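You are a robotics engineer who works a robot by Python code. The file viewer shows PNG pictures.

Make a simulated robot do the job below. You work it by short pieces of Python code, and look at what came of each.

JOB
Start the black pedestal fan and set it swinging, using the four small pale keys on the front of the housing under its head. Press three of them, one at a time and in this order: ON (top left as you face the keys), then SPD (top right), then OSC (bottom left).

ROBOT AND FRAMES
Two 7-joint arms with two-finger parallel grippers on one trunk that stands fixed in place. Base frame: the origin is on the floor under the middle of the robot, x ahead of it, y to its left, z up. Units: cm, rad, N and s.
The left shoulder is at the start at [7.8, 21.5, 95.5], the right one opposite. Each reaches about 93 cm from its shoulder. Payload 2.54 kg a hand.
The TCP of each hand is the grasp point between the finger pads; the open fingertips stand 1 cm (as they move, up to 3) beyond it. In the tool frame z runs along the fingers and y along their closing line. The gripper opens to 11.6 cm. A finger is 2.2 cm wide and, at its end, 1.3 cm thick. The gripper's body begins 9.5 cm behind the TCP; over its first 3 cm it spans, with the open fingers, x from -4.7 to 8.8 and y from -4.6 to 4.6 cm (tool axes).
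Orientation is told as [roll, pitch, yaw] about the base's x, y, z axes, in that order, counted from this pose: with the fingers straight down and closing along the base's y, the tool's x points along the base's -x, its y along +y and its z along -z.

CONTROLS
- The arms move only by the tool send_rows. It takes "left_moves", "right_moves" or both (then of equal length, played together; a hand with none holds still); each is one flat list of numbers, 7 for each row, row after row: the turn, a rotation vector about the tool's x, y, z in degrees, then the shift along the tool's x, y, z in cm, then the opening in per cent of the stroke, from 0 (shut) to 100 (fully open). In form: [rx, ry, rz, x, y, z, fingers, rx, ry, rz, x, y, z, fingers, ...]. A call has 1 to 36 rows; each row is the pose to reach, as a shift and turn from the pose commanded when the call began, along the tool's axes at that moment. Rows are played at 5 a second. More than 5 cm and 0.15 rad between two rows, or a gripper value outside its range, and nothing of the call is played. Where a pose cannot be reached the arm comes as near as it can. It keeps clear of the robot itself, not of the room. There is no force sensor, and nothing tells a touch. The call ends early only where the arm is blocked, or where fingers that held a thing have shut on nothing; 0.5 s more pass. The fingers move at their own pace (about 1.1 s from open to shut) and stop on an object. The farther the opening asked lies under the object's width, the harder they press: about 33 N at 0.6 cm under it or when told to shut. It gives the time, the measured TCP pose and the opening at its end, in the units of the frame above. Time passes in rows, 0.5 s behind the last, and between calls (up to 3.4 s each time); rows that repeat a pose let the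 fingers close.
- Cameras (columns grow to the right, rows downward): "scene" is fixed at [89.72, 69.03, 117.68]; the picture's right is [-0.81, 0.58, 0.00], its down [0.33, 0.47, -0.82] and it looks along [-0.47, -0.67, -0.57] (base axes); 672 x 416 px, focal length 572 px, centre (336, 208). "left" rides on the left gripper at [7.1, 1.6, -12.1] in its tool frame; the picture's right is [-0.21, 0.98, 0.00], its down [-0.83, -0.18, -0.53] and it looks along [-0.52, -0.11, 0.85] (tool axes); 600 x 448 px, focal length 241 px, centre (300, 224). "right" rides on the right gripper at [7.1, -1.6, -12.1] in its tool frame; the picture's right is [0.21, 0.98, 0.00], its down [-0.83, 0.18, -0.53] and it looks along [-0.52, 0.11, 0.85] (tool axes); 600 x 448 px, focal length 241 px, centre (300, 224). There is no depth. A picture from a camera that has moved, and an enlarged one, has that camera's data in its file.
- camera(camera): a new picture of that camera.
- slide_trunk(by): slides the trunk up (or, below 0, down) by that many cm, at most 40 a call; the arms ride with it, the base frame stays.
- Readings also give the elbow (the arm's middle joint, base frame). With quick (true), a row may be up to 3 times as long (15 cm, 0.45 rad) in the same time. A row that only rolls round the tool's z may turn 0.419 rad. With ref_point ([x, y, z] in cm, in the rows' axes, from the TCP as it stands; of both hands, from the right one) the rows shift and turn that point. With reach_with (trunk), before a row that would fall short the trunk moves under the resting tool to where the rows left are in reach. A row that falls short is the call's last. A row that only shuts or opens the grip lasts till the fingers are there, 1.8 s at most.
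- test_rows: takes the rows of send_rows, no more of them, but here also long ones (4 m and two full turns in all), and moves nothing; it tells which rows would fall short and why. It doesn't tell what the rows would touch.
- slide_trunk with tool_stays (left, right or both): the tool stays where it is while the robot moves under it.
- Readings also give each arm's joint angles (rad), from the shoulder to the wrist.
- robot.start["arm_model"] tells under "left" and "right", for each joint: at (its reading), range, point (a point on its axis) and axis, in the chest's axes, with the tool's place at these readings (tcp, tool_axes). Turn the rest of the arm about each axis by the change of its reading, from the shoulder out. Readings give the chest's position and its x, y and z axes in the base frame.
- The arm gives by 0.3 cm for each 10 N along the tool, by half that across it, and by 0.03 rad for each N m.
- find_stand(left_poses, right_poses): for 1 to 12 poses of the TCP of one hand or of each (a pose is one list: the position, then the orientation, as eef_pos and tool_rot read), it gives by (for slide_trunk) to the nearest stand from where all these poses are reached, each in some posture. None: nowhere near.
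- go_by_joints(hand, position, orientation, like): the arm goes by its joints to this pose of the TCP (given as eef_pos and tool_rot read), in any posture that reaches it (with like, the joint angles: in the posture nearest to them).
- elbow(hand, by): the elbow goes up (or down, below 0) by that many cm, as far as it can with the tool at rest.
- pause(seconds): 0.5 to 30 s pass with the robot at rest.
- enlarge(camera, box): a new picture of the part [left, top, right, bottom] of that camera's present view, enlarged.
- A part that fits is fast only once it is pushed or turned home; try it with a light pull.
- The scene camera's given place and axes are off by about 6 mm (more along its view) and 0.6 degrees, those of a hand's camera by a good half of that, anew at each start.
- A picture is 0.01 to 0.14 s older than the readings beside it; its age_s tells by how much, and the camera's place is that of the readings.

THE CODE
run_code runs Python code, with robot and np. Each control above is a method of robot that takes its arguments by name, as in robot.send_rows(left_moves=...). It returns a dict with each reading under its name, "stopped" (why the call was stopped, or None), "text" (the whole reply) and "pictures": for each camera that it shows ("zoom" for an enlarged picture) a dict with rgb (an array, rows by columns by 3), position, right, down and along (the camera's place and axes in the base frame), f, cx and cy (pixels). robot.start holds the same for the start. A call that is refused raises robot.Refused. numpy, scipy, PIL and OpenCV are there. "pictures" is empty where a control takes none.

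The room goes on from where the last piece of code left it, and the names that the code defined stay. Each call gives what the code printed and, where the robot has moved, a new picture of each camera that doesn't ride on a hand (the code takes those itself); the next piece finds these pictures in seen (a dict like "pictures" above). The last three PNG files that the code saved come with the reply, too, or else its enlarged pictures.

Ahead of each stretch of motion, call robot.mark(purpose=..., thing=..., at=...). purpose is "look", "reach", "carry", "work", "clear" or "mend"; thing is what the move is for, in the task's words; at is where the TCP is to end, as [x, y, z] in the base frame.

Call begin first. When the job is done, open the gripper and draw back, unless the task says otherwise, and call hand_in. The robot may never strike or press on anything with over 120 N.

Request:
begin()

```text
The code runs in /workdir/runs/start0.
t: 0.0
left_eef_pos: [45.39, 39.42, 80.71]
left_tool_rot: [-0.001, 0.0, -0.001]
left_width: 11.59
left_joint angles: [-0.391, 1.948, 0.422, 1.93, 1.899, -1.456, 0.492]
left_elbow: [14.84, 53.91, 107.38]
right_eef_pos: [47.87, -4.79, 83.41]
right_tool_rot: [0.001, 0.0, -0.002]
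right_width: 11.61
right_joint angles: [1.784, 0.52, -1.496, 1.841, -1.342, 1.693, -1.798]
right_elbow: [38.27, -37.12, 102.28]
trunk travel left (down, up): [-19.1, 9.8]
chest position: [4.83, -0.12, 95.52]
chest axes: [[1.0, -0.0004, 0.0], [0.0004, 1.0, 0.0], [0.0, 0.0, 1.0]]
at 0 s; pictures: scene
```

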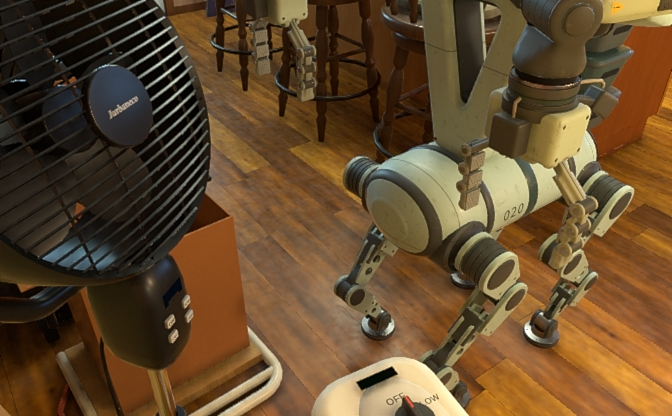

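```python
from PIL import Image
def save(p,name): Image.fromarray(p['rgb']).save(name)
z=robot.enlarge(camera='scene',box=[130,260,230,360]); print(z['text'])
Z0=z['pictures']['zoom']; save(Z0,'z0.png')
L0=robot.camera(camera='left')['pictures']['left']; save(L0,'l0.png')
R0=robot.camera(camera='right')['pictures']['right']; save(R0,'r0.png')
for p in (Z0,L0,R0): print({k:v for k,v in p.items() if k!='rgb'})
print(robot.start['arm_model'])
```

```text
4.16 times; it has an f, cx and cy of its own
{'position': array([ 89.72,  69.03, 117.68]), 'right': array([-0.8144,  0.5803,  0.    ]), 'down': array([ 0.3335,  0.4681, -0.8183]), 'along': array([-0.4749, -0.6665, -0.5747]), 'f': 2377.3, 'cx': 985.0, 'cy': -216.3, 'age_s': 0.106}
{'position': array([38.35, 41.09, 92.64]), 'right': array([ 2.154e-01,  9.765e-01, -6.000e-04]), 'down': array([ 0.8258, -0.1819,  0.5338]), 'along': array([ 0.5212, -0.1155, -0.8456]), 'f': 241.4, 'cx': 300.0, 'cy': 224.0, 'age_s': 0.108}
{'position': array([40.91, -6.46, 95.51]), 'right': array([-0.2145,  0.9768,  0.0014]), 'down': array([0.8259, 0.1806, 0.5342]), 'along': array([ 0.5215,  0.1157, -0.8454]), 'f': 241.4, 'cx': 300.0, 'cy': 224.0, 'age_s': 0.101}
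{'left': {'at': [-0.39026, 1.94691, 0.42202, 1.93121, 1.89857, -1.4556, 0.49183], 'range': [[-1.15192, 2.96706], [-0.40143, 2.56563], [-2.56563, 2.56563], [0.03491, 2.51327], [-2.86234, 2.86234], [-2.00713, 2.00713], [-3.00197, 3.00197]], 'point': [[3.0, 15.06, 0.0], [3.0, 21.5, 0.0], [4.47, 31.27, 3.57], [9.87, 53.75, 11.9], [20.36, 50.29, 11.29], [40.6, 39.45, 8.64], [40.61, 39.45, 3.14]], 'axis': [[0.0, -1.0, 0.0], [0.9248, 0.0, -0.3804], [-0.1397, -0.9301, -0.3398], [0.0562, 0.3351, -0.9405], [-0.8758, 0.4688, 0.1148], [-0.4719, -0.8816, -0.0001], [-0.0002, 0.0, 1.0]], 'slides': [False, False, False, False, False, False, False], 'tcp': [40.61, 39.45, -14.86], 'tool_axes': [[-1.0, -0.0003, -0.0002], [-0.0003, 1.0, 0.0], [0.0002, 0.0, -1.0]]}, 'right': {'at': [1.78442, 0.52028, -1.4961, 1.84202, -1.34216, 1.69297, -1.79734], 'range': [[-1.15192, 2.96706], [-0.40143, 2.56563], [-2.56563, 2.56563], [0.03491, 2.51327], [-2.86234, 2.86234], [-2.00713, 2.00713], [-3.00197, 3.00197]], 'point': [[3.0, -15.06, 0.0], [3.0, -21.5, 0.0], [11.9, -26.72, 1.93], [33.62, -37.17, 6.79], [37.94, -27.14, 8.57], [43.13, -4.79, 11.4], [43.13, -4.79, 5.9]], 'axis': [[0.0, -1.0, 0.0], [0.2119, 0.0, -0.9773], [0.848, -0.4971, 0.1839], [-0.2476, -0.0648, 0.9667], [0.2242, 0.9668, 0.1223], [-0.9741, 0.2259, 0.0001], [0.0, 0.0004, -1.0]], 'slides': [False, False, False, False, False, False, False], 'tcp': [43.13, -4.78, -12.1], 'tool_axes': [[-1.0, 0.0014, 0.0], [0.0014, 1.0, 0.0004], [0.0, 0.0004, -1.0]]}}
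at 0 s; pictures: z0.png, l0.png, r0.png
```

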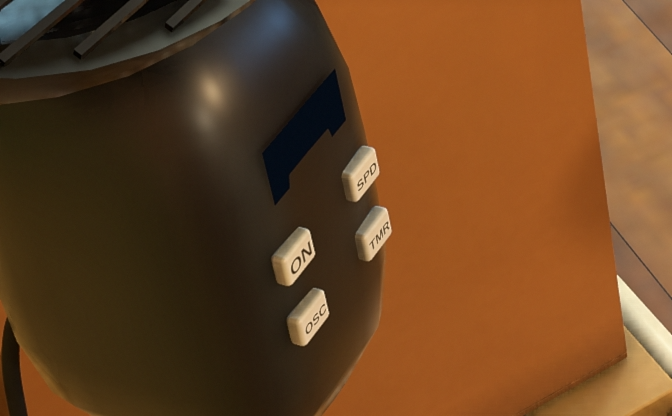

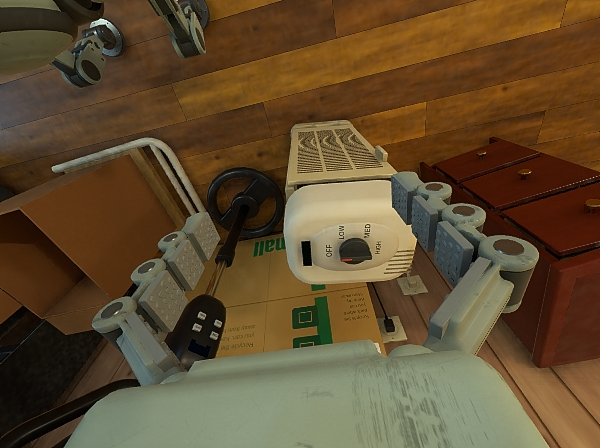

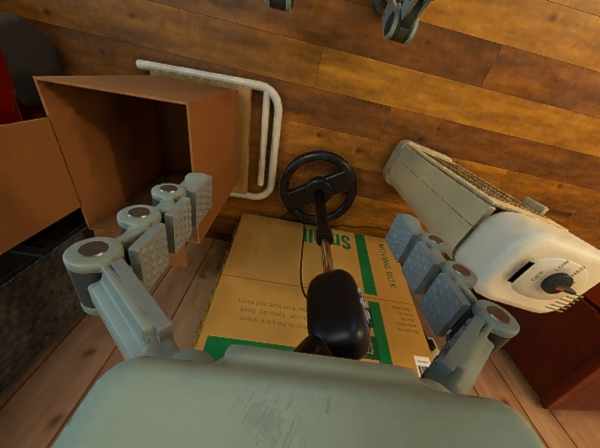

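```python
ZL=robot.enlarge(camera='left',box=[160,290,260,365])['pictures']['zoom']; save(ZL,'zl.png')
ZS=robot.enlarge(camera='scene',box=[122,285,234,354])['pictures']['zoom']; save(ZS,'zs.png')
ZR=robot.enlarge(camera='right',box=[290,260,420,360])['pictures']['zoom']; save(ZR,'zr.png')
for p in (ZL,ZS,ZR): print({k:v for k,v in p.items() if k!='rgb'},p['rgb'].shape)
```

```text
{'position': array([38.35, 41.09, 92.64]), 'right': array([ 2.154e-01,  9.765e-01, -6.000e-04]), 'down': array([ 0.8258, -0.1819,  0.5338]), 'along': array([ 0.5212, -0.1155, -0.8456]), 'f': 1442.1, 'cx': 837.6, 'cy': -394.2, 'age_s': 0.108} (448, 600, 3)
{'position': array([ 89.72,  69.03, 117.68]), 'right': array([-0.8144,  0.5803,  0.    ]), 'down': array([ 0.3335,  0.4681, -0.8183]), 'along': array([-0.4749, -0.6665, -0.5747]), 'f': 3428.9, 'cx': 1284.0, 'cy': -461.0, 'age_s': 0.106} (416, 672, 3)
{'position': array([40.91, -6.46, 95.51]), 'right': array([-0.2145,  0.9768,  0.0014]), 'down': array([0.8259, 0.1806, 0.5342]), 'along': array([ 0.5215,  0.1157, -0.8454]), 'f': 1081.5, 'cx': 53.6, 'cy': -161.3, 'age_s': 0.101} (448, 600, 3)
at 0 s; pictures: zl.png, zs.png, zr.png
```

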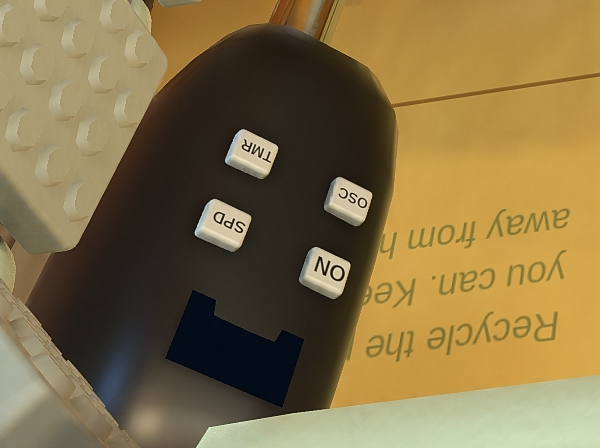

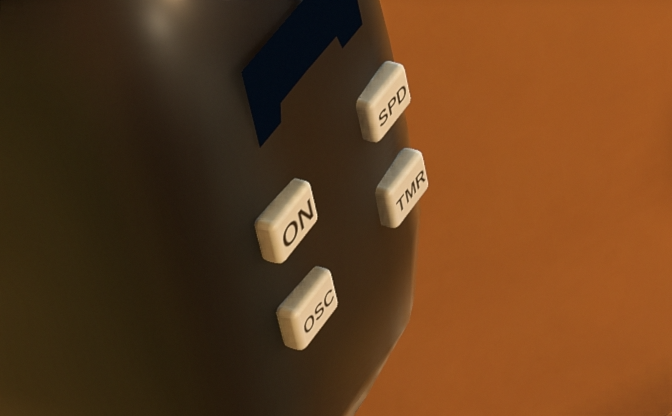

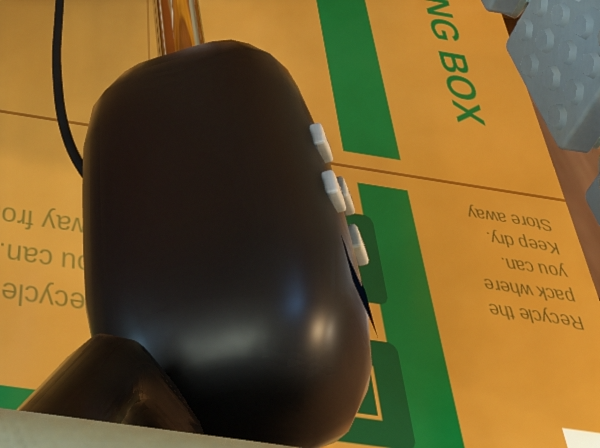

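```python
np.set_printoptions(precision=3,suppress=True)
def ray(p,u,v):
    d=p['along']+p['right']*(u-p['cx'])/p['f']+p['down']*(v-p['cy'])/p['f']
    return np.array(p['position'],float),d/np.linalg.norm(d)
def tri(*obs):
    A=np.zeros((3,3));b=np.zeros(3);rs=[ray(*o) for o in obs]
    for o,d in rs:
        M=np.eye(3)-np.outer(d,d);A+=M;b+=M@o
    x=np.linalg.solve(A,b)
    return x,[round(float(np.linalg.norm(np.cross(x-o,d))),2) for o,d in rs]
def proj(p,x):
    d=np.array(x)-p['position'];z=d@p['along']
    return np.array([p['cx']+p['f']*(d@p['right'])/z,p['cy']+p['f']*(d@p['down'])/z])
S0=robot.start['pictures']['scene']
ks={'ON':((298,223),(329,269),(364,246)),'SPD':((393,104),(228,222),(339,191)),'OSC':((318,311),(352,197),(350,194)),'TMR':((411,190),(256,151),(327,144))}
K={}
for k,(s,l,r) in ks.items():
    x,e=tri((ZS,*s),(ZL,*l)); print(k,x,e,proj(ZR,x))
    x,e=tri((ZS,*s),(ZL,*l),(ZR,*r)); print(k,x,e); K[k]=x
P=np.array(list(K.values()));c=P.mean(0);print(c,np.linalg.svd(P-c))
print('heater dial',tri((S0,405,398),(L0,341,260)), 'heater slot',tri((S0,377,378),(L0,306,254)))
print('base',tri((L0,245,203),(R0,318,187)))
ZH=robot.enlarge(camera='scene',box=[0,0,336,416])['pictures']['zoom']; save(ZH,'zh.png')
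```

```text
ON [77.141 15.558 64.407] [0.04, 0.04] [363.802 230.285]
ON [77.267 15.634 64.65 ] [0.18, 0.26, 0.39]
SPD [74.085 13.454 64.447] [0.03, 0.03] [343.461 178.283]
SPD [74.242 13.426 64.577] [0.2, 0.18, 0.36]
OSC [77.154 15.543 61.723] [0.04, 0.04] [349.244 181.638]
OSC [77.252 15.625 61.939] [0.15, 0.22, 0.32]
TMR [74.082 13.45  61.804] [0.04, 0.04] [329.852 130.718]
TMR [74.234 13.465 61.976] [0.2, 0.21, 0.37]
[75.749 14.538 63.285] SVDResult(U=array([[-0.506, -0.506,  0.487,  0.5  ],
       [ 0.499, -0.493, -0.508,  0.5  ],
       [-0.494,  0.514, -0.492,  0.5  ],
       [ 0.501,  0.486,  0.512,  0.5  ]]), S=array([3.728, 2.657, 0.017]), Vh=array([[-0.81 , -0.586, -0.01 ],
       [ 0.004,  0.011, -1.   ],
       [-0.586,  0.81 ,  0.007]]))
heater dial (array([61.681, 42.061, 66.262]), [0.19, 0.19]) heater slot (array([61.304, 37.061, 64.101]), [0.15, 0.15])
base (array([77.95 ,  9.294,  4.631]), [0.09, 0.09])
at 0 s; pictures: zh.png
```

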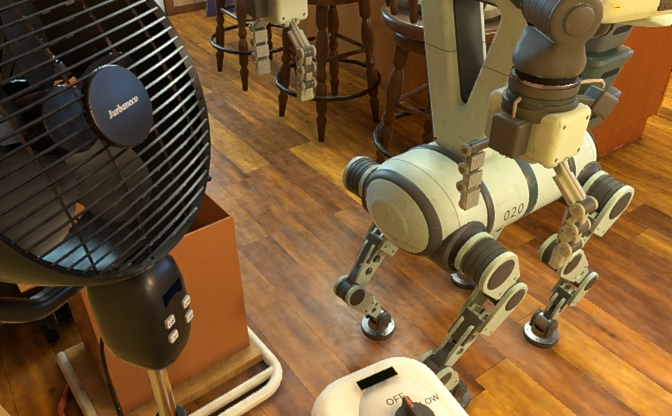

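```python
A=robot.enlarge(camera='scene',box=[295,310,475,416])['pictures']['zoom']; save(A,'a.png')
B=robot.enlarge(camera='left',box=[250,150,450,300])['pictures']['zoom']; save(B,'b.png')
C=robot.enlarge(camera='right',box=[420,195,600,330])['pictures']['zoom']; save(C,'c.png')
n=np.array([-0.572,0.82,0]);n/=np.linalg.norm(n); t=np.array([-n[1],n[0],0]) # t: to the right as one faces the keys
def onplane(p,u,v,q,m):
    o,d=ray(p,u,v); return o+d*((q-o)@m)/(d@m)
def loc(x): return np.array([(x-c)@t,(x-c)@n,x[2]])
for nm,uv in dict(hub=(122,105),cagebot=(130,277),cb2=(110,285),pole=(160,385),top=(155,262)).items():
    x=onplane(S0,*uv,c,t); print(nm,x,loc(x))
```

```text
hub [76.512 13.444 93.151] [-0.    -1.334 93.151]
cagebot [79.427  9.265 68.542] [-0.    -6.429 68.542]
cb2 [81.577  6.182 65.996] [  0.    -10.188  65.996]
pole [79.413  9.285 47.022] [ 0.    -6.404 47.022]
top [76.827 12.992 72.351] [ 0.    -1.884 72.351]
at 0 s; pictures: a.png, b.png, c.png
```

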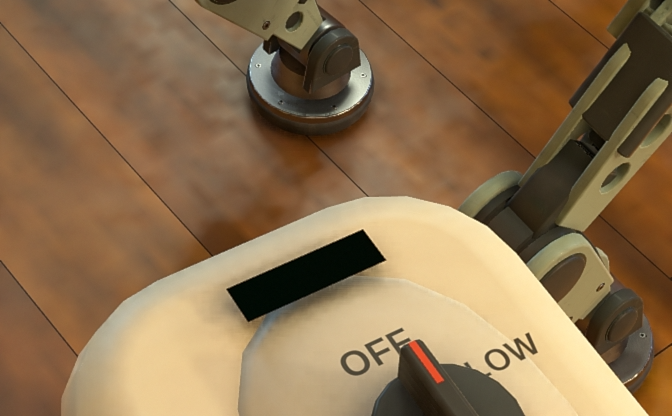

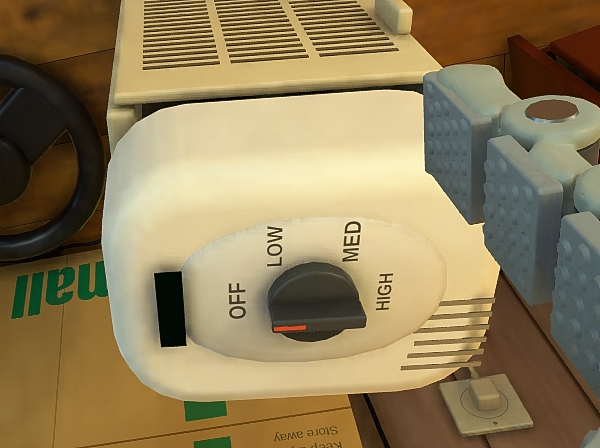

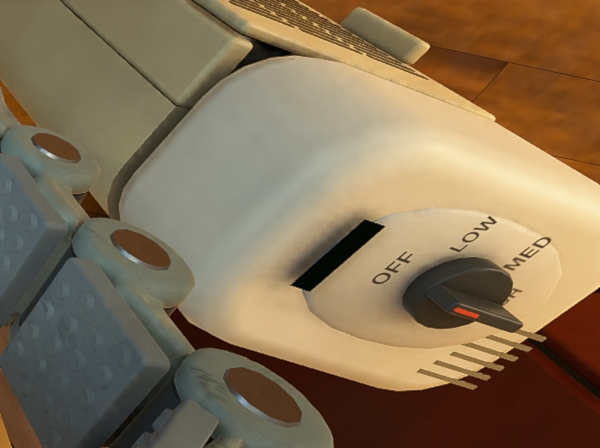

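```python
D=robot.enlarge(camera='scene',box=[410,90,690,275])['pictures']['zoom']; save(D,'d.png')
E=robot.enlarge(camera='scene',box=[200,0,370,110])['pictures']['zoom']; save(E,'e.png')
F=robot.enlarge(camera='scene',box=[0,160,260,330])['pictures']['zoom']; save(F,'f.png')
```

```text
Traceback (most recent call last):
  File "code5", line 2, in <module>
    D=robot.enlarge(camera='scene',box=[410,90,690,275])['pictures']['zoom']; save(D,'d.png')
      ~~~~~~~~~~~~~^^^^^^^^^^^^^^^^^^^^^^^^^^^^^^^^^^^^^
Refused: 690 is not a number from 0 to 672
at 0 s; pictures: none, as the robot has not moved
```

```python
D=robot.enlarge(camera='scene',box=[392,90,672,275])['pictures']['zoom']; save(D,'d.png')
E=robot.enlarge(camera='scene',box=[200,0,370,110])['pictures']['zoom']; save(E,'e.png')
F=robot.enlarge(camera='scene',box=[0,160,260,330])['pictures']['zoom']; save(F,'f.png')
for a,b,cc in [((227,289),(161,347),(292,286)),((362,229),(154,272),(367,219)),((386,260),(182,272),(384,226)),((248,322),(186,346),(309,290)),((414,342),(274,328),(457,310))]:
    print(tri((A,*a),(B,*b),(C,*cc)))
ez=np.array([0,0,1.])
for uv in [(130,200),(125,340),(170,398),(450,385),(200,165),(420,150)]:
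    print(uv,onplane(B,*uv,np.array([0,0,63.]),ez))
for uv in [(102,200),(130,125),(175,102),(400,90)]:
    print(uv,onplane(B,*uv,np.array([0,0,55.]),ez))
for uv in [(62,410),(120,305),(365,198),(440,205),(600,390)]:
    print(uv,onplane(A,*uv,np.array([0,0,63.]),ez))
```

```text
(array([63.682, 36.287, 64.456]), [0.17, 0.3, 0.27])
(array([58.831, 36.942, 64.436]), [0.16, 0.26, 0.22])
(array([59.07 , 38.258, 64.419]), [0.14, 0.21, 0.17])
(array([63.875, 37.562, 64.381]), [0.16, 0.26, 0.21])
(array([61.602, 42.2  , 66.81 ]), [0.21, 0.37, 0.32])
(130, 200) [55.249 36.332 63.   ]
(125, 340) [63.777 34.034 63.   ]
(170, 398) [68.617 35.531 63.   ]
(450, 385) [71.019 51.257 63.   ]
(200, 165) [54.113 39.934 63.   ]
(420, 150) [55.517 49.904 63.   ]
(102, 200) [59.445 33.39  55.   ]
(130, 125) [54.983 36.191 55.   ]
(175, 102) [54.159 38.971 55.   ]
(400, 90) [56.142 51.278 55.   ]
(62, 410) [69.633 36.216 63.   ]
(120, 305) [66.118 34.145 63.   ]
(365, 198) [57.249 35.322 63.   ]
(440, 205) [55.457 36.952 63.   ]
(600, 390) [56.237 44.923 63.   ]
at 0 s; pictures: d.png, e.png, f.png
```

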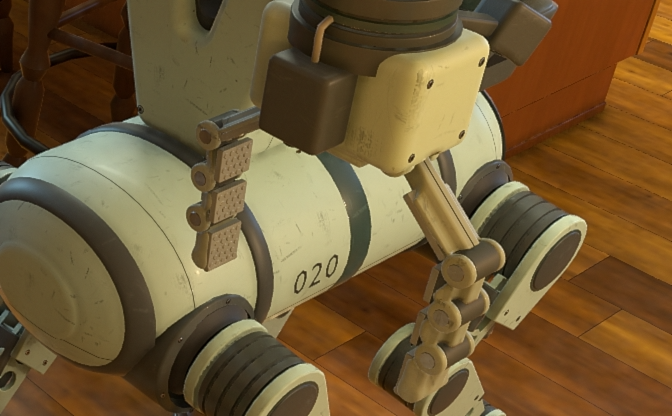

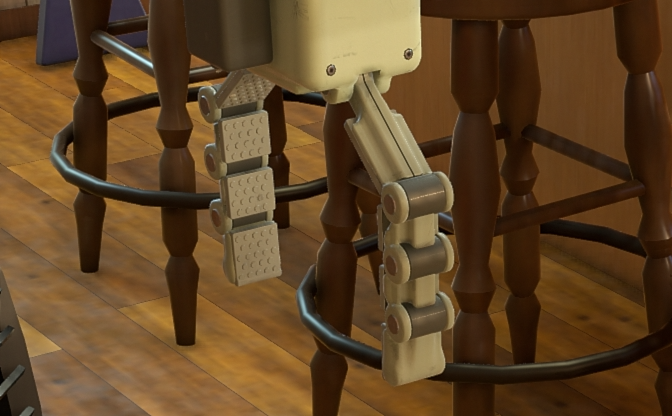

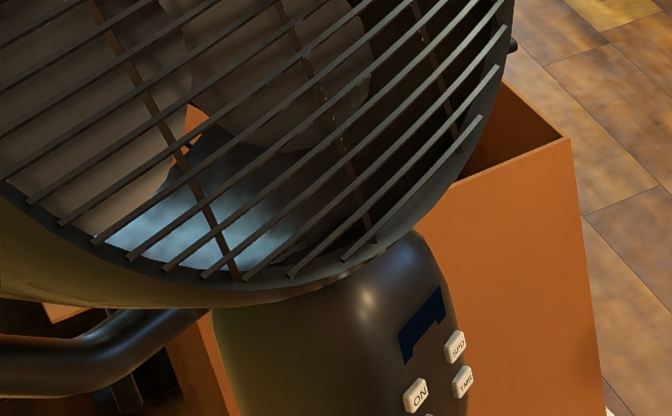

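```python
from scipy.spatial.transform import Rotation as Rot, Slerp
R00=np.diag([-1.,1,-1])
def rpy2R(r): return Rot.from_euler('xyz',r).as_matrix()@R00
def R2rpy(R): return Rot.from_matrix(R@R00.T).as_euler('xyz')
th=np.radians(28)
zt=-n*np.cos(th)-ez*np.sin(th); xt=t.copy(); yt=np.cross(zt,xt)
RP=np.column_stack([xt,yt,zt]); print(RP,R2rpy(RP))
cur_p=np.array(robot.start['left_eef_pos']);cur_R=rpy2R(robot.start['left_tool_rot'])
def rows(poses):
    out=[]
    for p,R,g in poses:
        out+=list(np.degrees(Rot.from_matrix(cur_R.T@R).as_rotvec()))+list(cur_R.T@(p-cur_p))+[g]
    return [float(v) for v in out]
pre=K['ON']+n*4.5-zt*3-yt*0.9
print(pre)
N=18
sl=Slerp([0,1],Rot.from_matrix([cur_R,RP]))
P1=cur_p+np.array([9,-5,0]);P2=pre-zt*6+np.array([0,0,2])
path=[]
for i in range(1,N+1):
    u=i/N;s=u*u*(3-2*u)
    p=(1-s)**3*cur_p+3*(1-s)**2*s*P1+3*(1-s)*s*s*P2+s**3*pre
    path.append((p,sl(s).as_matrix(),max(0,100*(1-u/0.6))))
for p,R,g in path[::2]: print(p,p-R[:,2]*23.5,g)
print(robot.test_rows(left_moves=rows(path))['text'])
print(robot.test_rows(left_moves=rows(path+[(K[k]-zt*3-yt*0.9-n*1.5,RP,0) for k in ('ON','SPD','OSC')]))['text'])
```

```text
[[-0.82  -0.269  0.505]
 [-0.572  0.385 -0.724]
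 [ 0.    -0.883 -0.469]] [-1.082  0.     0.609]
[73.419 21.151 66.853]
[45.632 39.285 80.708] [ 45.563  39.528 104.206] 90.74074074074075
[47.497 38.248 80.567] [ 46.888  40.078 103.987] 72.22222222222221
[51.095 36.229 79.834] [ 49.412  40.774 102.829] 53.703703703703695
[56.077 33.372 78.15 ] [ 52.802  41.19  100.068] 35.18518518518518
[61.643 30.04  75.588] [56.383 41.085 95.652] 16.666666666666664
[66.727 26.76  72.637] [59.333 40.475 90.229] 0
[70.454 24.041 69.94 ] [61.083 39.591 84.862] 0
[72.54  22.188 67.988] [61.64  38.752 80.6  ] 0
[73.335 21.268 66.983] [61.579 38.24  78.209] 0
left hand would fall short: row 12, 13, 14, 15, 16, 17, 18 (row 12: joint 1, 5 at its end (1 is at the shoulder); short by 1.1 cm and 0.035 rad; another posture of the arm reaches the last pose; with reach_with the robot looks for a place from which the rows are in reach)
left hand would fall short: row 12, 13, 14, 15, 16, 17, 18, 19, 20, 21 (row 12: joint 1, 5 at its end (1 is at the shoulder); short by 1.1 cm and 0.035 rad; another posture of the arm reaches the last pose; with reach_with the robot looks for a place from which the rows are in reach)
at 0 s; pictures: scene
```

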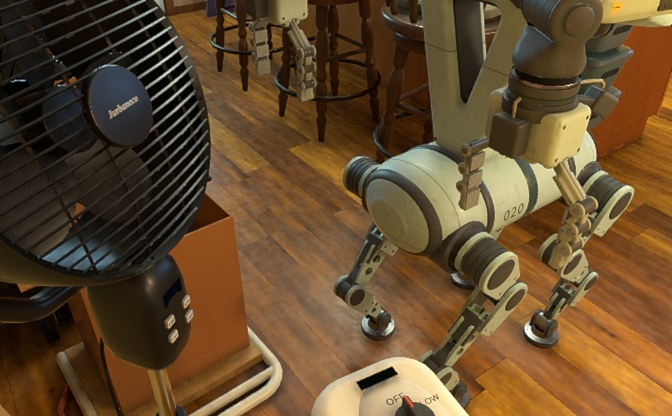

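```python
from scipy.optimize import least_squares
AM=robot.start['arm_model']['left']; q0=np.array(AM['at']); rng=np.array(AM['range'])
chest=np.array(robot.start['chest position'])
def fk(q,dz=0):
    R=np.eye(3);T=np.zeros(3);pts=[]
    for i in range(7):
        a=np.array(AM['axis'][i]);p=np.array(AM['point'][i]);pts.append(R@p+T)
        Ri=Rot.from_rotvec(a/np.linalg.norm(a)*(q[i]-q0[i])).as_matrix()
        T=T+R@(p-Ri@p);R=R@Ri
    off=chest+[0,0,dz]
    return R@np.array(AM['tcp'])+T+off,R@np.array(AM['tool_axes']).T,np.array(pts)+off
def ik(p,R,qi,dz=0,w=0.05):
    def f(q):
        a,b,_=fk(q,dz);return np.r_[a-p,30*Rot.from_matrix(b@R.T).as_rotvec(),w*(q-qi)]
    r=least_squares(f,np.clip(qi,rng[:,0]+.11,rng[:,1]-.11),bounds=(rng[:,0]+.1,rng[:,1]-.1));return r.x,np.linalg.norm(r.fun[:6])
rs=np.random.RandomState(0)
for dz in (0,-10,-18):
    print('dz',dz);sol=[]
    for k in range(25):
        q,e=ik(pre,RP,q0 if k==0 else rs.uniform(rng[:,0],rng[:,1]),dz)
        if e<0.1: sol.append((np.linalg.norm(q-q0),q))
    for d,q in sorted(sol,key=lambda s:s[0])[:7]: print(round(d,2),q,fk(q,dz)[2][3])
def mkR(tilt,yaw,roll):
    z=-n*np.cos(np.radians(tilt))-ez*np.sin(np.radians(tilt))
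    R=np.column_stack([t,np.cross(z,t),z])
    return Rot.from_euler('z',yaw,degrees=True).as_matrix()@R@Rot.from_euler('z',roll,degrees=True).as_matrix()
def mkpath(pre,RP,N=18):
    sl=Slerp([0,1],Rot.from_matrix([cur_R,RP]))
    P1=cur_p+np.array([9,-5,0]);P2=pre-RP[:,2]*6+np.array([0,0,2]);path=[]
    for i in range(1,N+1):
        u=i/N;s=u*u*(3-2*u)
        path.append(((1-s)**3*cur_p+3*(1-s)**2*s*P1+3*(1-s)*s*s*P2+s**3*pre,sl(s).as_matrix(),max(0,100*(1-u/0.6))))
    return path
for tl,yw,rl in [(28,20,0),(35,0,0),(35,20,0),(45,0,0),(28,30,90)]:
    R=mkR(tl,yw,rl);print(tl,yw,rl,robot.test_rows(left_moves=rows(mkpath(K['ON']+n*4.5-R[:,2]*3,R)))['text'])
```

```text
dz 0
2.09 [ 0.662  0.548 -0.311  1.213  1.515 -1.106  0.538] [27.876 39.104 72.873]
2.13 [ 0.715  0.651 -0.506  1.213  1.68  -0.991  0.534] [27.795 41.815 75.205]
2.14 [ 0.63   0.406 -0.082  1.213  1.314 -1.253  0.513] [28.414 35.057 70.658]
2.23 [ 0.791  0.735 -0.705  1.213  1.843 -0.888  0.51 ] [27.977 43.888 77.734]
2.42 [ 0.663  0.133  0.319  1.213  0.933 -1.509  0.389] [30.634 26.658 69.424]
2.72 [ 0.746 -0.035  0.592  1.213  0.658 -1.646  0.254] [32.806 21.281 70.922]
3.49 [ 1.056 -0.275  1.23   1.213  0.022 -1.781 -0.127] [37.925 13.679 79.276]
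dz -10
2.12 [ 0.746  0.474 -0.124  1.329  1.33  -1.336  0.72 ] [30.502 37.144 63.925]
2.27 [ 0.953  0.823 -0.766  1.329  1.839 -0.94   0.714] [28.898 46.097 72.326]
2.74 [ 0.856 -0.028  0.55   1.329  0.645 -1.779  0.432] [35.397 21.456 63.865]
3.0 [ 1.383  0.952 -1.498  1.329  2.379 -0.675  0.497] [29.386 48.74  81.569]
3.12 [ 1.446  0.953 -1.596  1.329  2.462 -0.65   0.452] [29.547 48.757 82.735]
3.35 [ 1.085 -0.258  1.011  1.329  0.138 -1.907  0.114] [38.632 14.1   70.45 ]
3.54 [ 1.644  0.931 -1.912  1.329  2.762 -0.588  0.27 ] [30.21  48.344 86.492]
dz -18
2.17 [ 0.9    0.574 -0.251  1.354  1.428 -1.342  0.863] [32.262 39.97  60.597]
2.56 [ 1.239  0.913 -1.032  1.354  1.994 -0.916  0.797] [29.672 48.03  71.072]
2.92 [ 1.018 -0.07   0.61   1.354  0.529 -1.907  0.492] [38.48  20.077 60.556]
2.92 [ 1.018 -0.07   0.61   1.354  0.529 -1.907  0.492] [38.48  20.077 60.556]
3.09 [ 1.548  0.968 -1.525  1.354  2.332 -0.754  0.65 ] [29.3   49.088 77.114]
4.72 [-0.929  2.466  0.413  1.355 -2.61  -0.672 -0.187] [31.207 42.648 92.687]
5.14 [ 2.107 -0.11   2.466  1.354 -1.316 -1.435 -0.538] [38.652 18.797 94.018]
28 20 0 left hand would fall short: row 13, 14, 15, 16, 17, 18 (row 13: joint 1, 5 at its end (1 is at the shoulder); short by 0.5 cm and 0.017 rad; another posture of the arm reaches the last pose; with reach_with the robot looks for a place from which the rows are in reach)
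35 0 0 left hand would fall short: row 13, 14, 15, 16, 17, 18 (row 13: joint 1, 5 at its end (1 is at the shoulder); short by 2.1 cm and 0.07 rad; another posture of the arm reaches the last pose; with reach_with the robot looks for a place from which the rows are in reach)
35 20 0 left hand would fall short: row 15, 16, 17, 18 (row 15: joint 1, 5 at its end (1 is at the shoulder); short by 1.7 cm and 0.07 rad; another posture of the arm reaches the last pose; with reach_with the robot looks for a place from which the rows are in reach)
45 0 0 left hand would fall short: row 14, 15, 16, 17, 18 (row 14: joint 1, 5 at its end (1 is at the shoulder); short by 1.8 cm and 0.052 rad; another posture of the arm reaches the last pose; with reach_with the robot looks for a place from which the rows are in reach)
28 30 90 left hand would fall short: row 17, 18 (row 17: joint 1, 2 at its end (1 is at the shoulder); short by 0.8 cm and 0.035 rad; another posture of the arm reaches the last pose; with reach_with the robot looks for a place from which the rows are in reach)
at 0 s; pictures: scene
```

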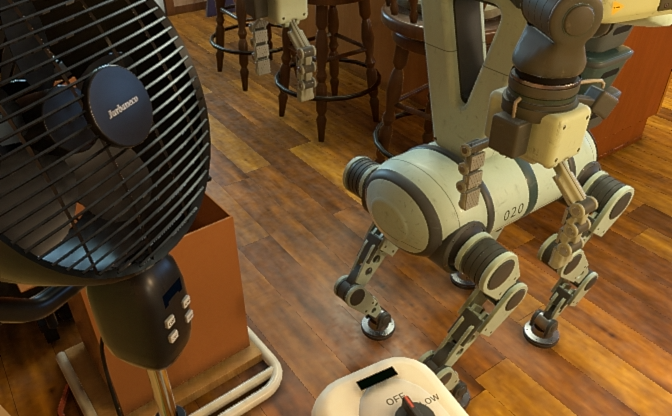

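```python
stage=pre-zt*8+np.array([0,0,2.0]);print(stage,loc(stage))
for qi in ([0.79,0.735,-0.705,1.21,1.84,-0.89,0.51],[0.55,0.6,-0.3,1.21,1.5,-1.1,0.53],[0.9,0.95,-1.0,1.21,2.1,-0.75,0.5]):
    qs,e=ik(stage,RP,np.array(qi));print(qs,e)
    for s in np.linspace(0,1,9):
        p,R,pts=fk(q0+(qs-q0)*s);print('  ',p,'wrist',pts[5],'elbow',pts[3],R[:,2])
```

```text
[69.378 26.944 72.609] [-1.873 13.821 72.609]
[ 0.749  0.929 -0.629  1.376  1.927 -0.958  0.566] 4.100162673239831e-05
   [45.44 39.33 80.66] wrist [ 45.43  39.33 104.16] elbow [ 14.7   53.63 107.42] [ 0.  0. -1.]
   [46.907 42.123 80.047] wrist [ 44.502  45.225 103.217] elbow [ 11.94   55.158 103.947] [ 0.102 -0.132 -0.986]
   [48.615 43.99  78.759] wrist [ 43.752  49.956 100.963] elbow [10.275 56.081 99.851] [ 0.207 -0.254 -0.945]
   [50.808 44.676 76.986] wrist [43.664 53.209 97.684] elbow [ 9.834 56.378 95.457] [ 0.304 -0.363 -0.881]
   [53.632 43.986 75.039] wrist [44.569 54.771 93.848] elbow [10.652 56.043 91.116] [ 0.385 -0.459 -0.8  ]
   [57.101 41.813 73.295] wrist [46.592 54.546 90.019] elbow [12.664 55.082 87.175] [ 0.447 -0.542 -0.712]
   [61.075 38.157 72.131] wrist [49.637 52.561 86.758] elbow [15.715 53.517 83.948] [ 0.487 -0.613 -0.622]
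   [65.283 33.129 71.847] wrist [53.413 48.954 84.532] elbow [19.568 51.379 81.694] [ 0.505 -0.674 -0.54 ]
   [69.378 26.944 72.609] wrist [57.502 43.959 83.641] elbow [23.923 48.714 80.595] [ 0.505 -0.724 -0.469]
[ 0.603  0.704 -0.212  1.376  1.598 -1.206  0.62 ] 3.0557555952108974e-05
   [45.44 39.33 80.66] wrist [ 45.43  39.33 104.16] elbow [ 14.7   53.63 107.42] [ 0.  0. -1.]
   [47.146 42.616 80.498] wrist [ 44.355  45.297 103.678] elbow [ 11.837  55.381 103.053] [ 0.119 -0.114 -0.986]
   [48.864 45.024 79.455] wrist [ 43.439  50.19  101.728] elbow [10.141 56.269 98.028] [ 0.231 -0.22  -0.948]
   [50.935 46.19  77.698] wrist [43.186 53.666 98.587] elbow [ 9.748 56.27  92.709] [ 0.33  -0.318 -0.889]
   [53.609 45.826 75.573] wrist [43.963 55.457 94.716] elbow [10.689 55.382 87.485] [ 0.41  -0.41  -0.815]
   [56.981 43.735 73.54 ] wrist [45.943 55.393 90.702] elbow [12.884 53.628 82.737] [ 0.469 -0.496 -0.73 ]
   [60.952 39.841 72.096] wrist [49.074 53.41  87.164] elbow [16.149 51.051 78.808] [ 0.505 -0.577 -0.641]
   [65.233 34.189 71.683] wrist [53.08  49.55  84.667] elbow [20.208 47.719 75.978] [ 0.517 -0.654 -0.553]
   [69.378 26.944 72.609] wrist [57.502 43.959 83.64 ] elbow [24.72  43.717 74.434] [ 0.505 -0.724 -0.469]
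[ 0.928  1.028 -0.952  1.376  2.151 -0.829  0.482] 2.136060917897638e-05
   [45.44 39.33 80.66] wrist [ 45.43  39.33 104.16] elbow [ 14.7   53.63 107.42] [ 0.  0. -1.]
   [46.636 41.894 79.807] wrist [ 44.461  45.373 102.946] elbow [ 11.849  55.062 104.365] [ 0.092 -0.148 -0.985]
   [48.248 43.441 78.361] wrist [ 43.685  50.138 100.42 ] elbow [ 10.14   55.981 100.651] [ 0.194 -0.285 -0.939]
   [50.475 43.787 76.54 ] wrist [43.626 53.294 96.91 ] elbow [ 9.716 56.366 96.641] [ 0.291 -0.405 -0.867]
   [53.403 42.811 74.654] wrist [44.617 54.66  92.948] elbow [10.603 56.213 92.723] [ 0.374 -0.504 -0.778]
   [56.98  40.484 73.055] wrist [46.742 54.212 89.147] elbow [12.717 55.527 89.277] [ 0.435 -0.584 -0.685]
   [61.02  36.899 72.056] wrist [49.84  52.085 86.079] elbow [15.868 54.326 86.642] [ 0.476 -0.646 -0.597]
   [65.248 32.274 71.876] wrist [53.569 48.546 84.168] elbow [19.777 52.64  85.083] [ 0.497 -0.693 -0.523]
   [69.378 26.944 72.609] wrist [57.502 43.959 83.641] elbow [24.107 50.509 84.776] [ 0.505 -0.724 -0.469]
at 0 s; pictures: none, as the robot has not moved
```

```python
stage=np.array([65.5,28.5,79.5]);print(loc(stage))
qs,e=ik(stage,RP,np.array([0.79,0.9,-0.705,1.4,1.84,-0.95,0.51]));print(qs,e)
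for s in np.linspace(0,1,9):
    p,R,pts=fk(q0+(qs-q0)*s);print('  ',p,'low finger',p+R@[0,7.3,1],'wrist',pts[5],'elbow',pts[3])
```

```text
[ 0.417 17.315 79.5  ]
[ 0.764  1.097 -0.603  1.554  1.994 -0.974  0.688] 5.072181735382917e-05
   [45.44 39.33 80.66] low finger [45.438 46.63  79.66 ] wrist [ 45.43  39.33 104.16] elbow [ 14.7   53.63 107.42]
   [46.572 41.316 80.454] low finger [45.655 48.359 78.495] wrist [ 44.373  44.151 103.678] elbow [ 12.096  54.956 104.647]
   [48.012 42.495 79.855] low finger [46.446 49.046 76.868] wrist [ 43.536  48.048 102.246] elbow [ 10.405  55.856 101.318]
   [49.906 42.745 79.03 ] low finger [47.955 48.624 75.04 ] wrist [ 43.259  50.826 100.072] elbow [ 9.739 56.316 97.689]
   [52.327 41.975 78.206] low finger [50.222 47.067 73.314] wrist [43.78  52.348 97.483] elbow [10.138 56.328 94.037]
   [55.254 40.135 77.633] low finger [53.175 44.393 71.991] wrist [45.194 52.545 94.869] elbow [11.573 55.892 90.641]
   [58.567 37.228 77.55 ] low finger [56.637 40.671 71.328] wrist [47.45  51.416 92.627] elbow [13.941 55.015 87.763]
   [62.068 33.311 78.139] low finger [60.358 36.015 71.502] wrist [50.357 49.031 91.1  ] elbow [17.077 53.714 85.626]
   [65.5 28.5 79.5] low finger [64.044 30.587 72.585] wrist [53.624 45.516 90.531] elbow [20.764 52.008 84.406]
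at 0 s; pictures: none, as the robot has not moved
```

```python
robot.mark(purpose='reach',thing='ON key of the black pedestal fan',at=stage.tolist())
r=robot.go_by_joints(hand='left',position=stage.tolist(),orientation=R2rpy(RP).tolist(),like=qs.tolist());print(r['text'])
cur_p=stage.copy();cur_R=RP.copy()
L1=robot.camera(camera='left')['pictures']['left'];save(L1,'l1.png')
u,v=proj(L1,c);print(u,v)
ZL1=robot.enlarge(camera='left',box=[int(u-50),int(v-37),int(u+50),int(v+38)])['pictures']['zoom'];save(ZL1,'zl1.png')
```

```text
t: 2.9
left_eef_pos: [65.51, 28.54, 79.5]
left_tool_rot: [-1.082, 0.0, 0.611]
left_width: 11.59
left_joint angles: [0.745, 1.082, -0.569, 1.557, 1.969, -0.986, 0.703]
left_elbow: [20.51, 52.02, 84.06]
right_eef_pos: [47.86, -4.79, 83.37]
right_tool_rot: [0.001, 0.0, -0.002]
right_width: 11.61
right_joint angles: [1.784, 0.52, -1.496, 1.843, -1.342, 1.693, -1.798]
right_elbow: [38.41, -37.5, 102.01]
trunk travel left (down, up): [-19.1, 9.8]
chest position: [4.83, -0.12, 95.51]
chest axes: [[1.0, -0.0001, 0.0], [0.0001, 1.0, -0.0001], [0.0, 0.0001, 1.0]]
344.5106926161091 126.15749691542605
at 3 s; pictures: scene, l1.png, zl1.png
```

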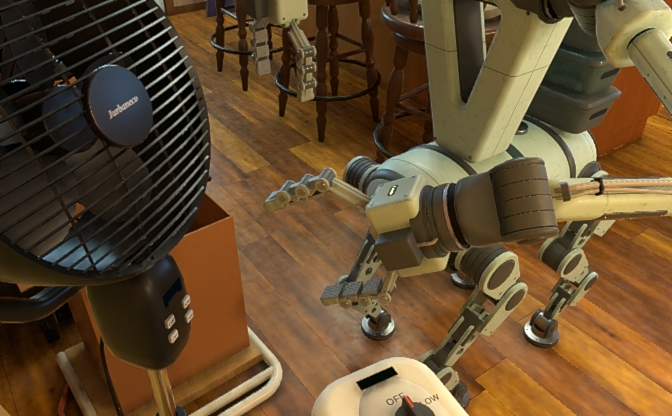

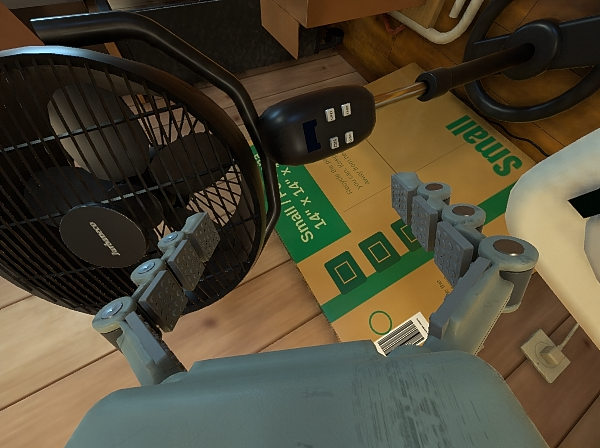

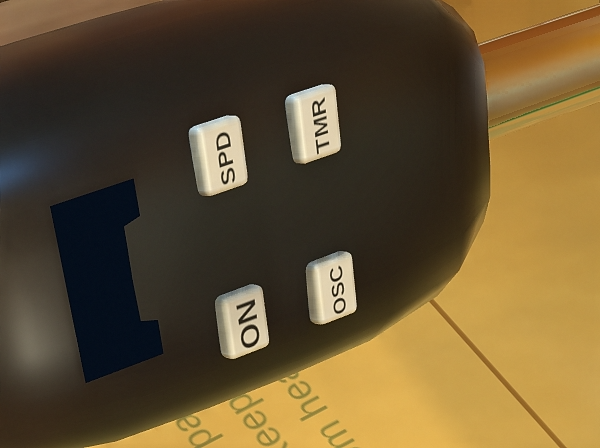

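```python
k1={'ON':(248,323),'SPD':(225,157),'OSC':(337,290),'TMR':(320,126)}
for k,(s,l,r_) in ks.items():
    print(k,tri((ZL,*l),(ZL1,*k1[k])),tri((ZS,*s),(ZL1,*k1[k])))
    x,e=tri((ZS,*s),(ZL,*l),(ZR,*r_),(ZL1,*k1[k]));print('   ',x,e);K[k]=x
x,e=tri((S0,122,106),(L1,101,238));print('hub',x,loc(x),e)
def bez(pts,N,g0=0,g1=0,gfrac=0.6):
    from math import comb
    out=[];m=len(pts)-1
    for i in range(1,N+1):
        u=i/N;s=u*u*(3-2*u)
        out.append((sum(comb(m,j)*s**j*(1-s)**(m-j)*pts[j] for j in range(m+1)),RP,g0+(g1-g0)*min(1,u/gfrac)))
    return out
pre=K['ON']+n*2.5-zt*3+yt*1.0
path=bez([cur_p,pre+n*5+ez*3,pre],11,100,0,0.45)
print(pre,robot.test_rows(left_moves=rows(path+[(K[k]-zt*1+yt*1.0-n*.5,RP,0) for k in ('ON','SPD','OSC')]))['text'])
```

```text
ON (array([78.362, 14.67 , 63.863]), [0.29, 0.29]) (array([77.214, 15.69 , 64.88 ]), [0.28, 0.28])
    [77.257 15.582 64.764] [0.28, 0.34, 0.31, 0.29]
SPD (array([75.285, 12.453, 63.838]), [0.29, 0.29]) (array([74.182, 13.668, 64.962]), [0.26, 0.26])
    [74.262 13.404 64.703] [0.29, 0.29, 0.26, 0.31]
OSC (array([80.713, 13.01 , 59.174]), [0.29, 0.29]) (array([77.249, 15.703, 62.269]), [0.31, 0.31])
    [77.26  15.574 62.084] [0.28, 0.32, 0.2, 0.37]
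TMR (array([76.267, 11.608, 60.216]), [0.28, 0.28]) (array([74.199, 13.688, 62.374]), [0.28, 0.28])
    [74.259 13.435 62.107] [0.3, 0.32, 0.26, 0.33]
hub [77.167 16.244 94.349] [-2.139  0.588 94.349] [0.07, 0.07]
[74.042 20.19  65.289] every row is in reach
at 3 s; pictures: scene
```

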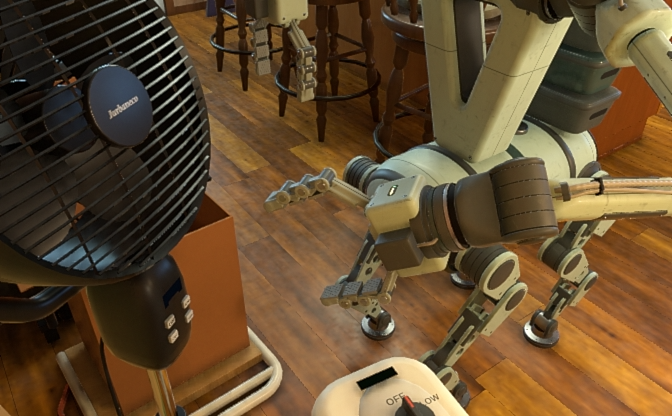

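```python
def go(path,**kw):
    global cur_p,cur_R
    r=robot.send_rows(left_moves=rows(path),**kw)
    cur_p=path[-1][0].copy();cur_R=path[-1][1].copy()
    print('stopped',r['stopped'],'t',r['t'],'aim',cur_p,'got',r['left_eef_pos'],r['left_tool_rot'],r['left_width'],r['left_joint angles'],r['left_elbow']);return r
def zoomat(cam,x,w,name):
    p=robot.camera(camera=cam)['pictures'][cam];u,v=proj(p,x);H,W=p['rgb'].shape[:2];h=w*H/W
    z=robot.enlarge(camera=cam,box=[int(u-w/2),int(v-h/2),int(u+w/2),int(v+h/2)])['pictures']['zoom'];save(z,name);return p,z
robot.mark(purpose='reach',thing='ON key of the black pedestal fan',at=pre.tolist())
r2=go(path)
L2,ZL2=zoomat('left',c+n*1.0,130,'zl2.png');save(L2,'l2.png')
S2,ZS2=zoomat('scene',c+n*1.5,112,'zs2.png')
```

```text
stopped None t 5.5 aim [74.042 20.19  65.289] got [74.06, 20.21, 65.37] [-1.084, 0.001, 0.61] 0.02 [0.777, 0.684, -0.681, 1.173, 1.81, -0.887, 0.492] [28.66, 42.57, 76.52]
at 6 s; pictures: scene, zl2.png, l2.png, zs2.png
```

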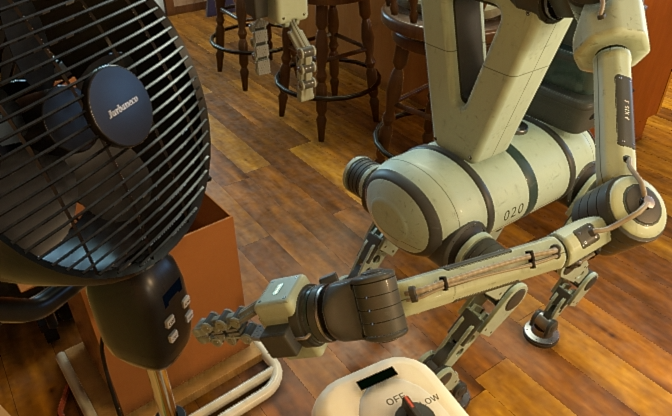

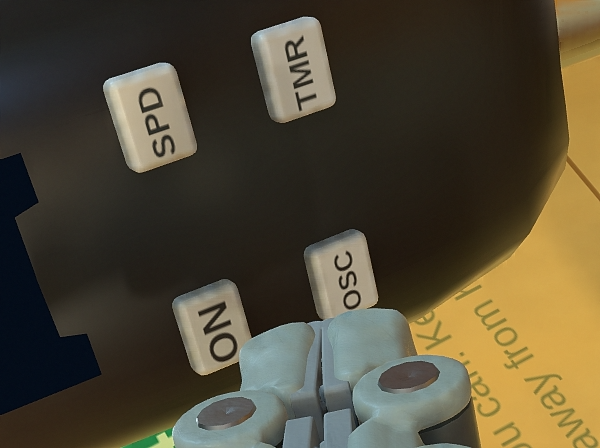

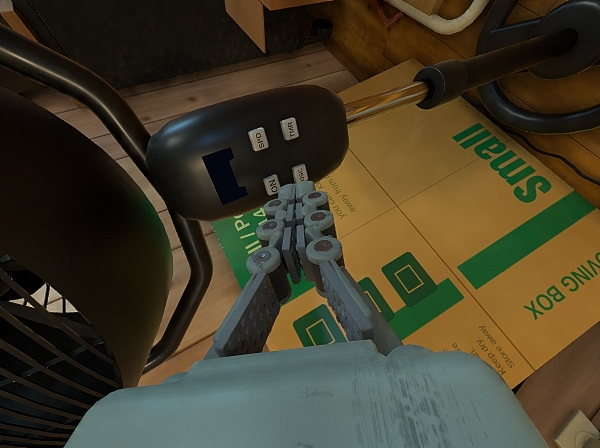

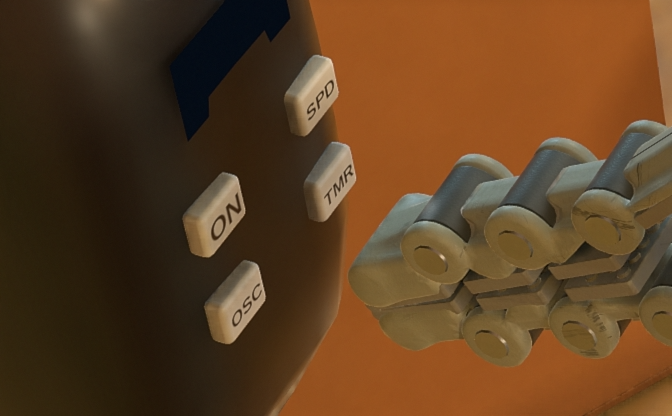

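```python
import cv2
p2=np.array(r2['left_eef_pos']);R2=rpy2R(r2['left_tool_rot'])
ZF=robot.enlarge(camera='left',box=[225,168,365,273])['pictures']['zoom'];save(ZF,'zf.png')
def overlay(P,pp,RR,name,zs=(1,2,3)):
    im=cv2.resize(P['rgb'],None,fx=2,fy=2,interpolation=cv2.INTER_CUBIC)
    for z,col in zip(zs,[(255,0,0),(0,255,0),(0,128,255)]):
        q=np.array([proj(P,pp+RR@[x,y,z]) for x,y in [(1.1,1.3),(1.1,-1.3),(-1.1,-1.3),(-1.1,1.3)]])*2
        cv2.polylines(im,[q.round().astype(np.int32)],True,col,1)
    Image.fromarray(im).save(name)
overlay(ZL2,p2,R2,'o1.png');overlay(ZS2,p2,R2,'o2.png')
```

```text
at 6 s; pictures: zf.png, o1.png, o2.png
```

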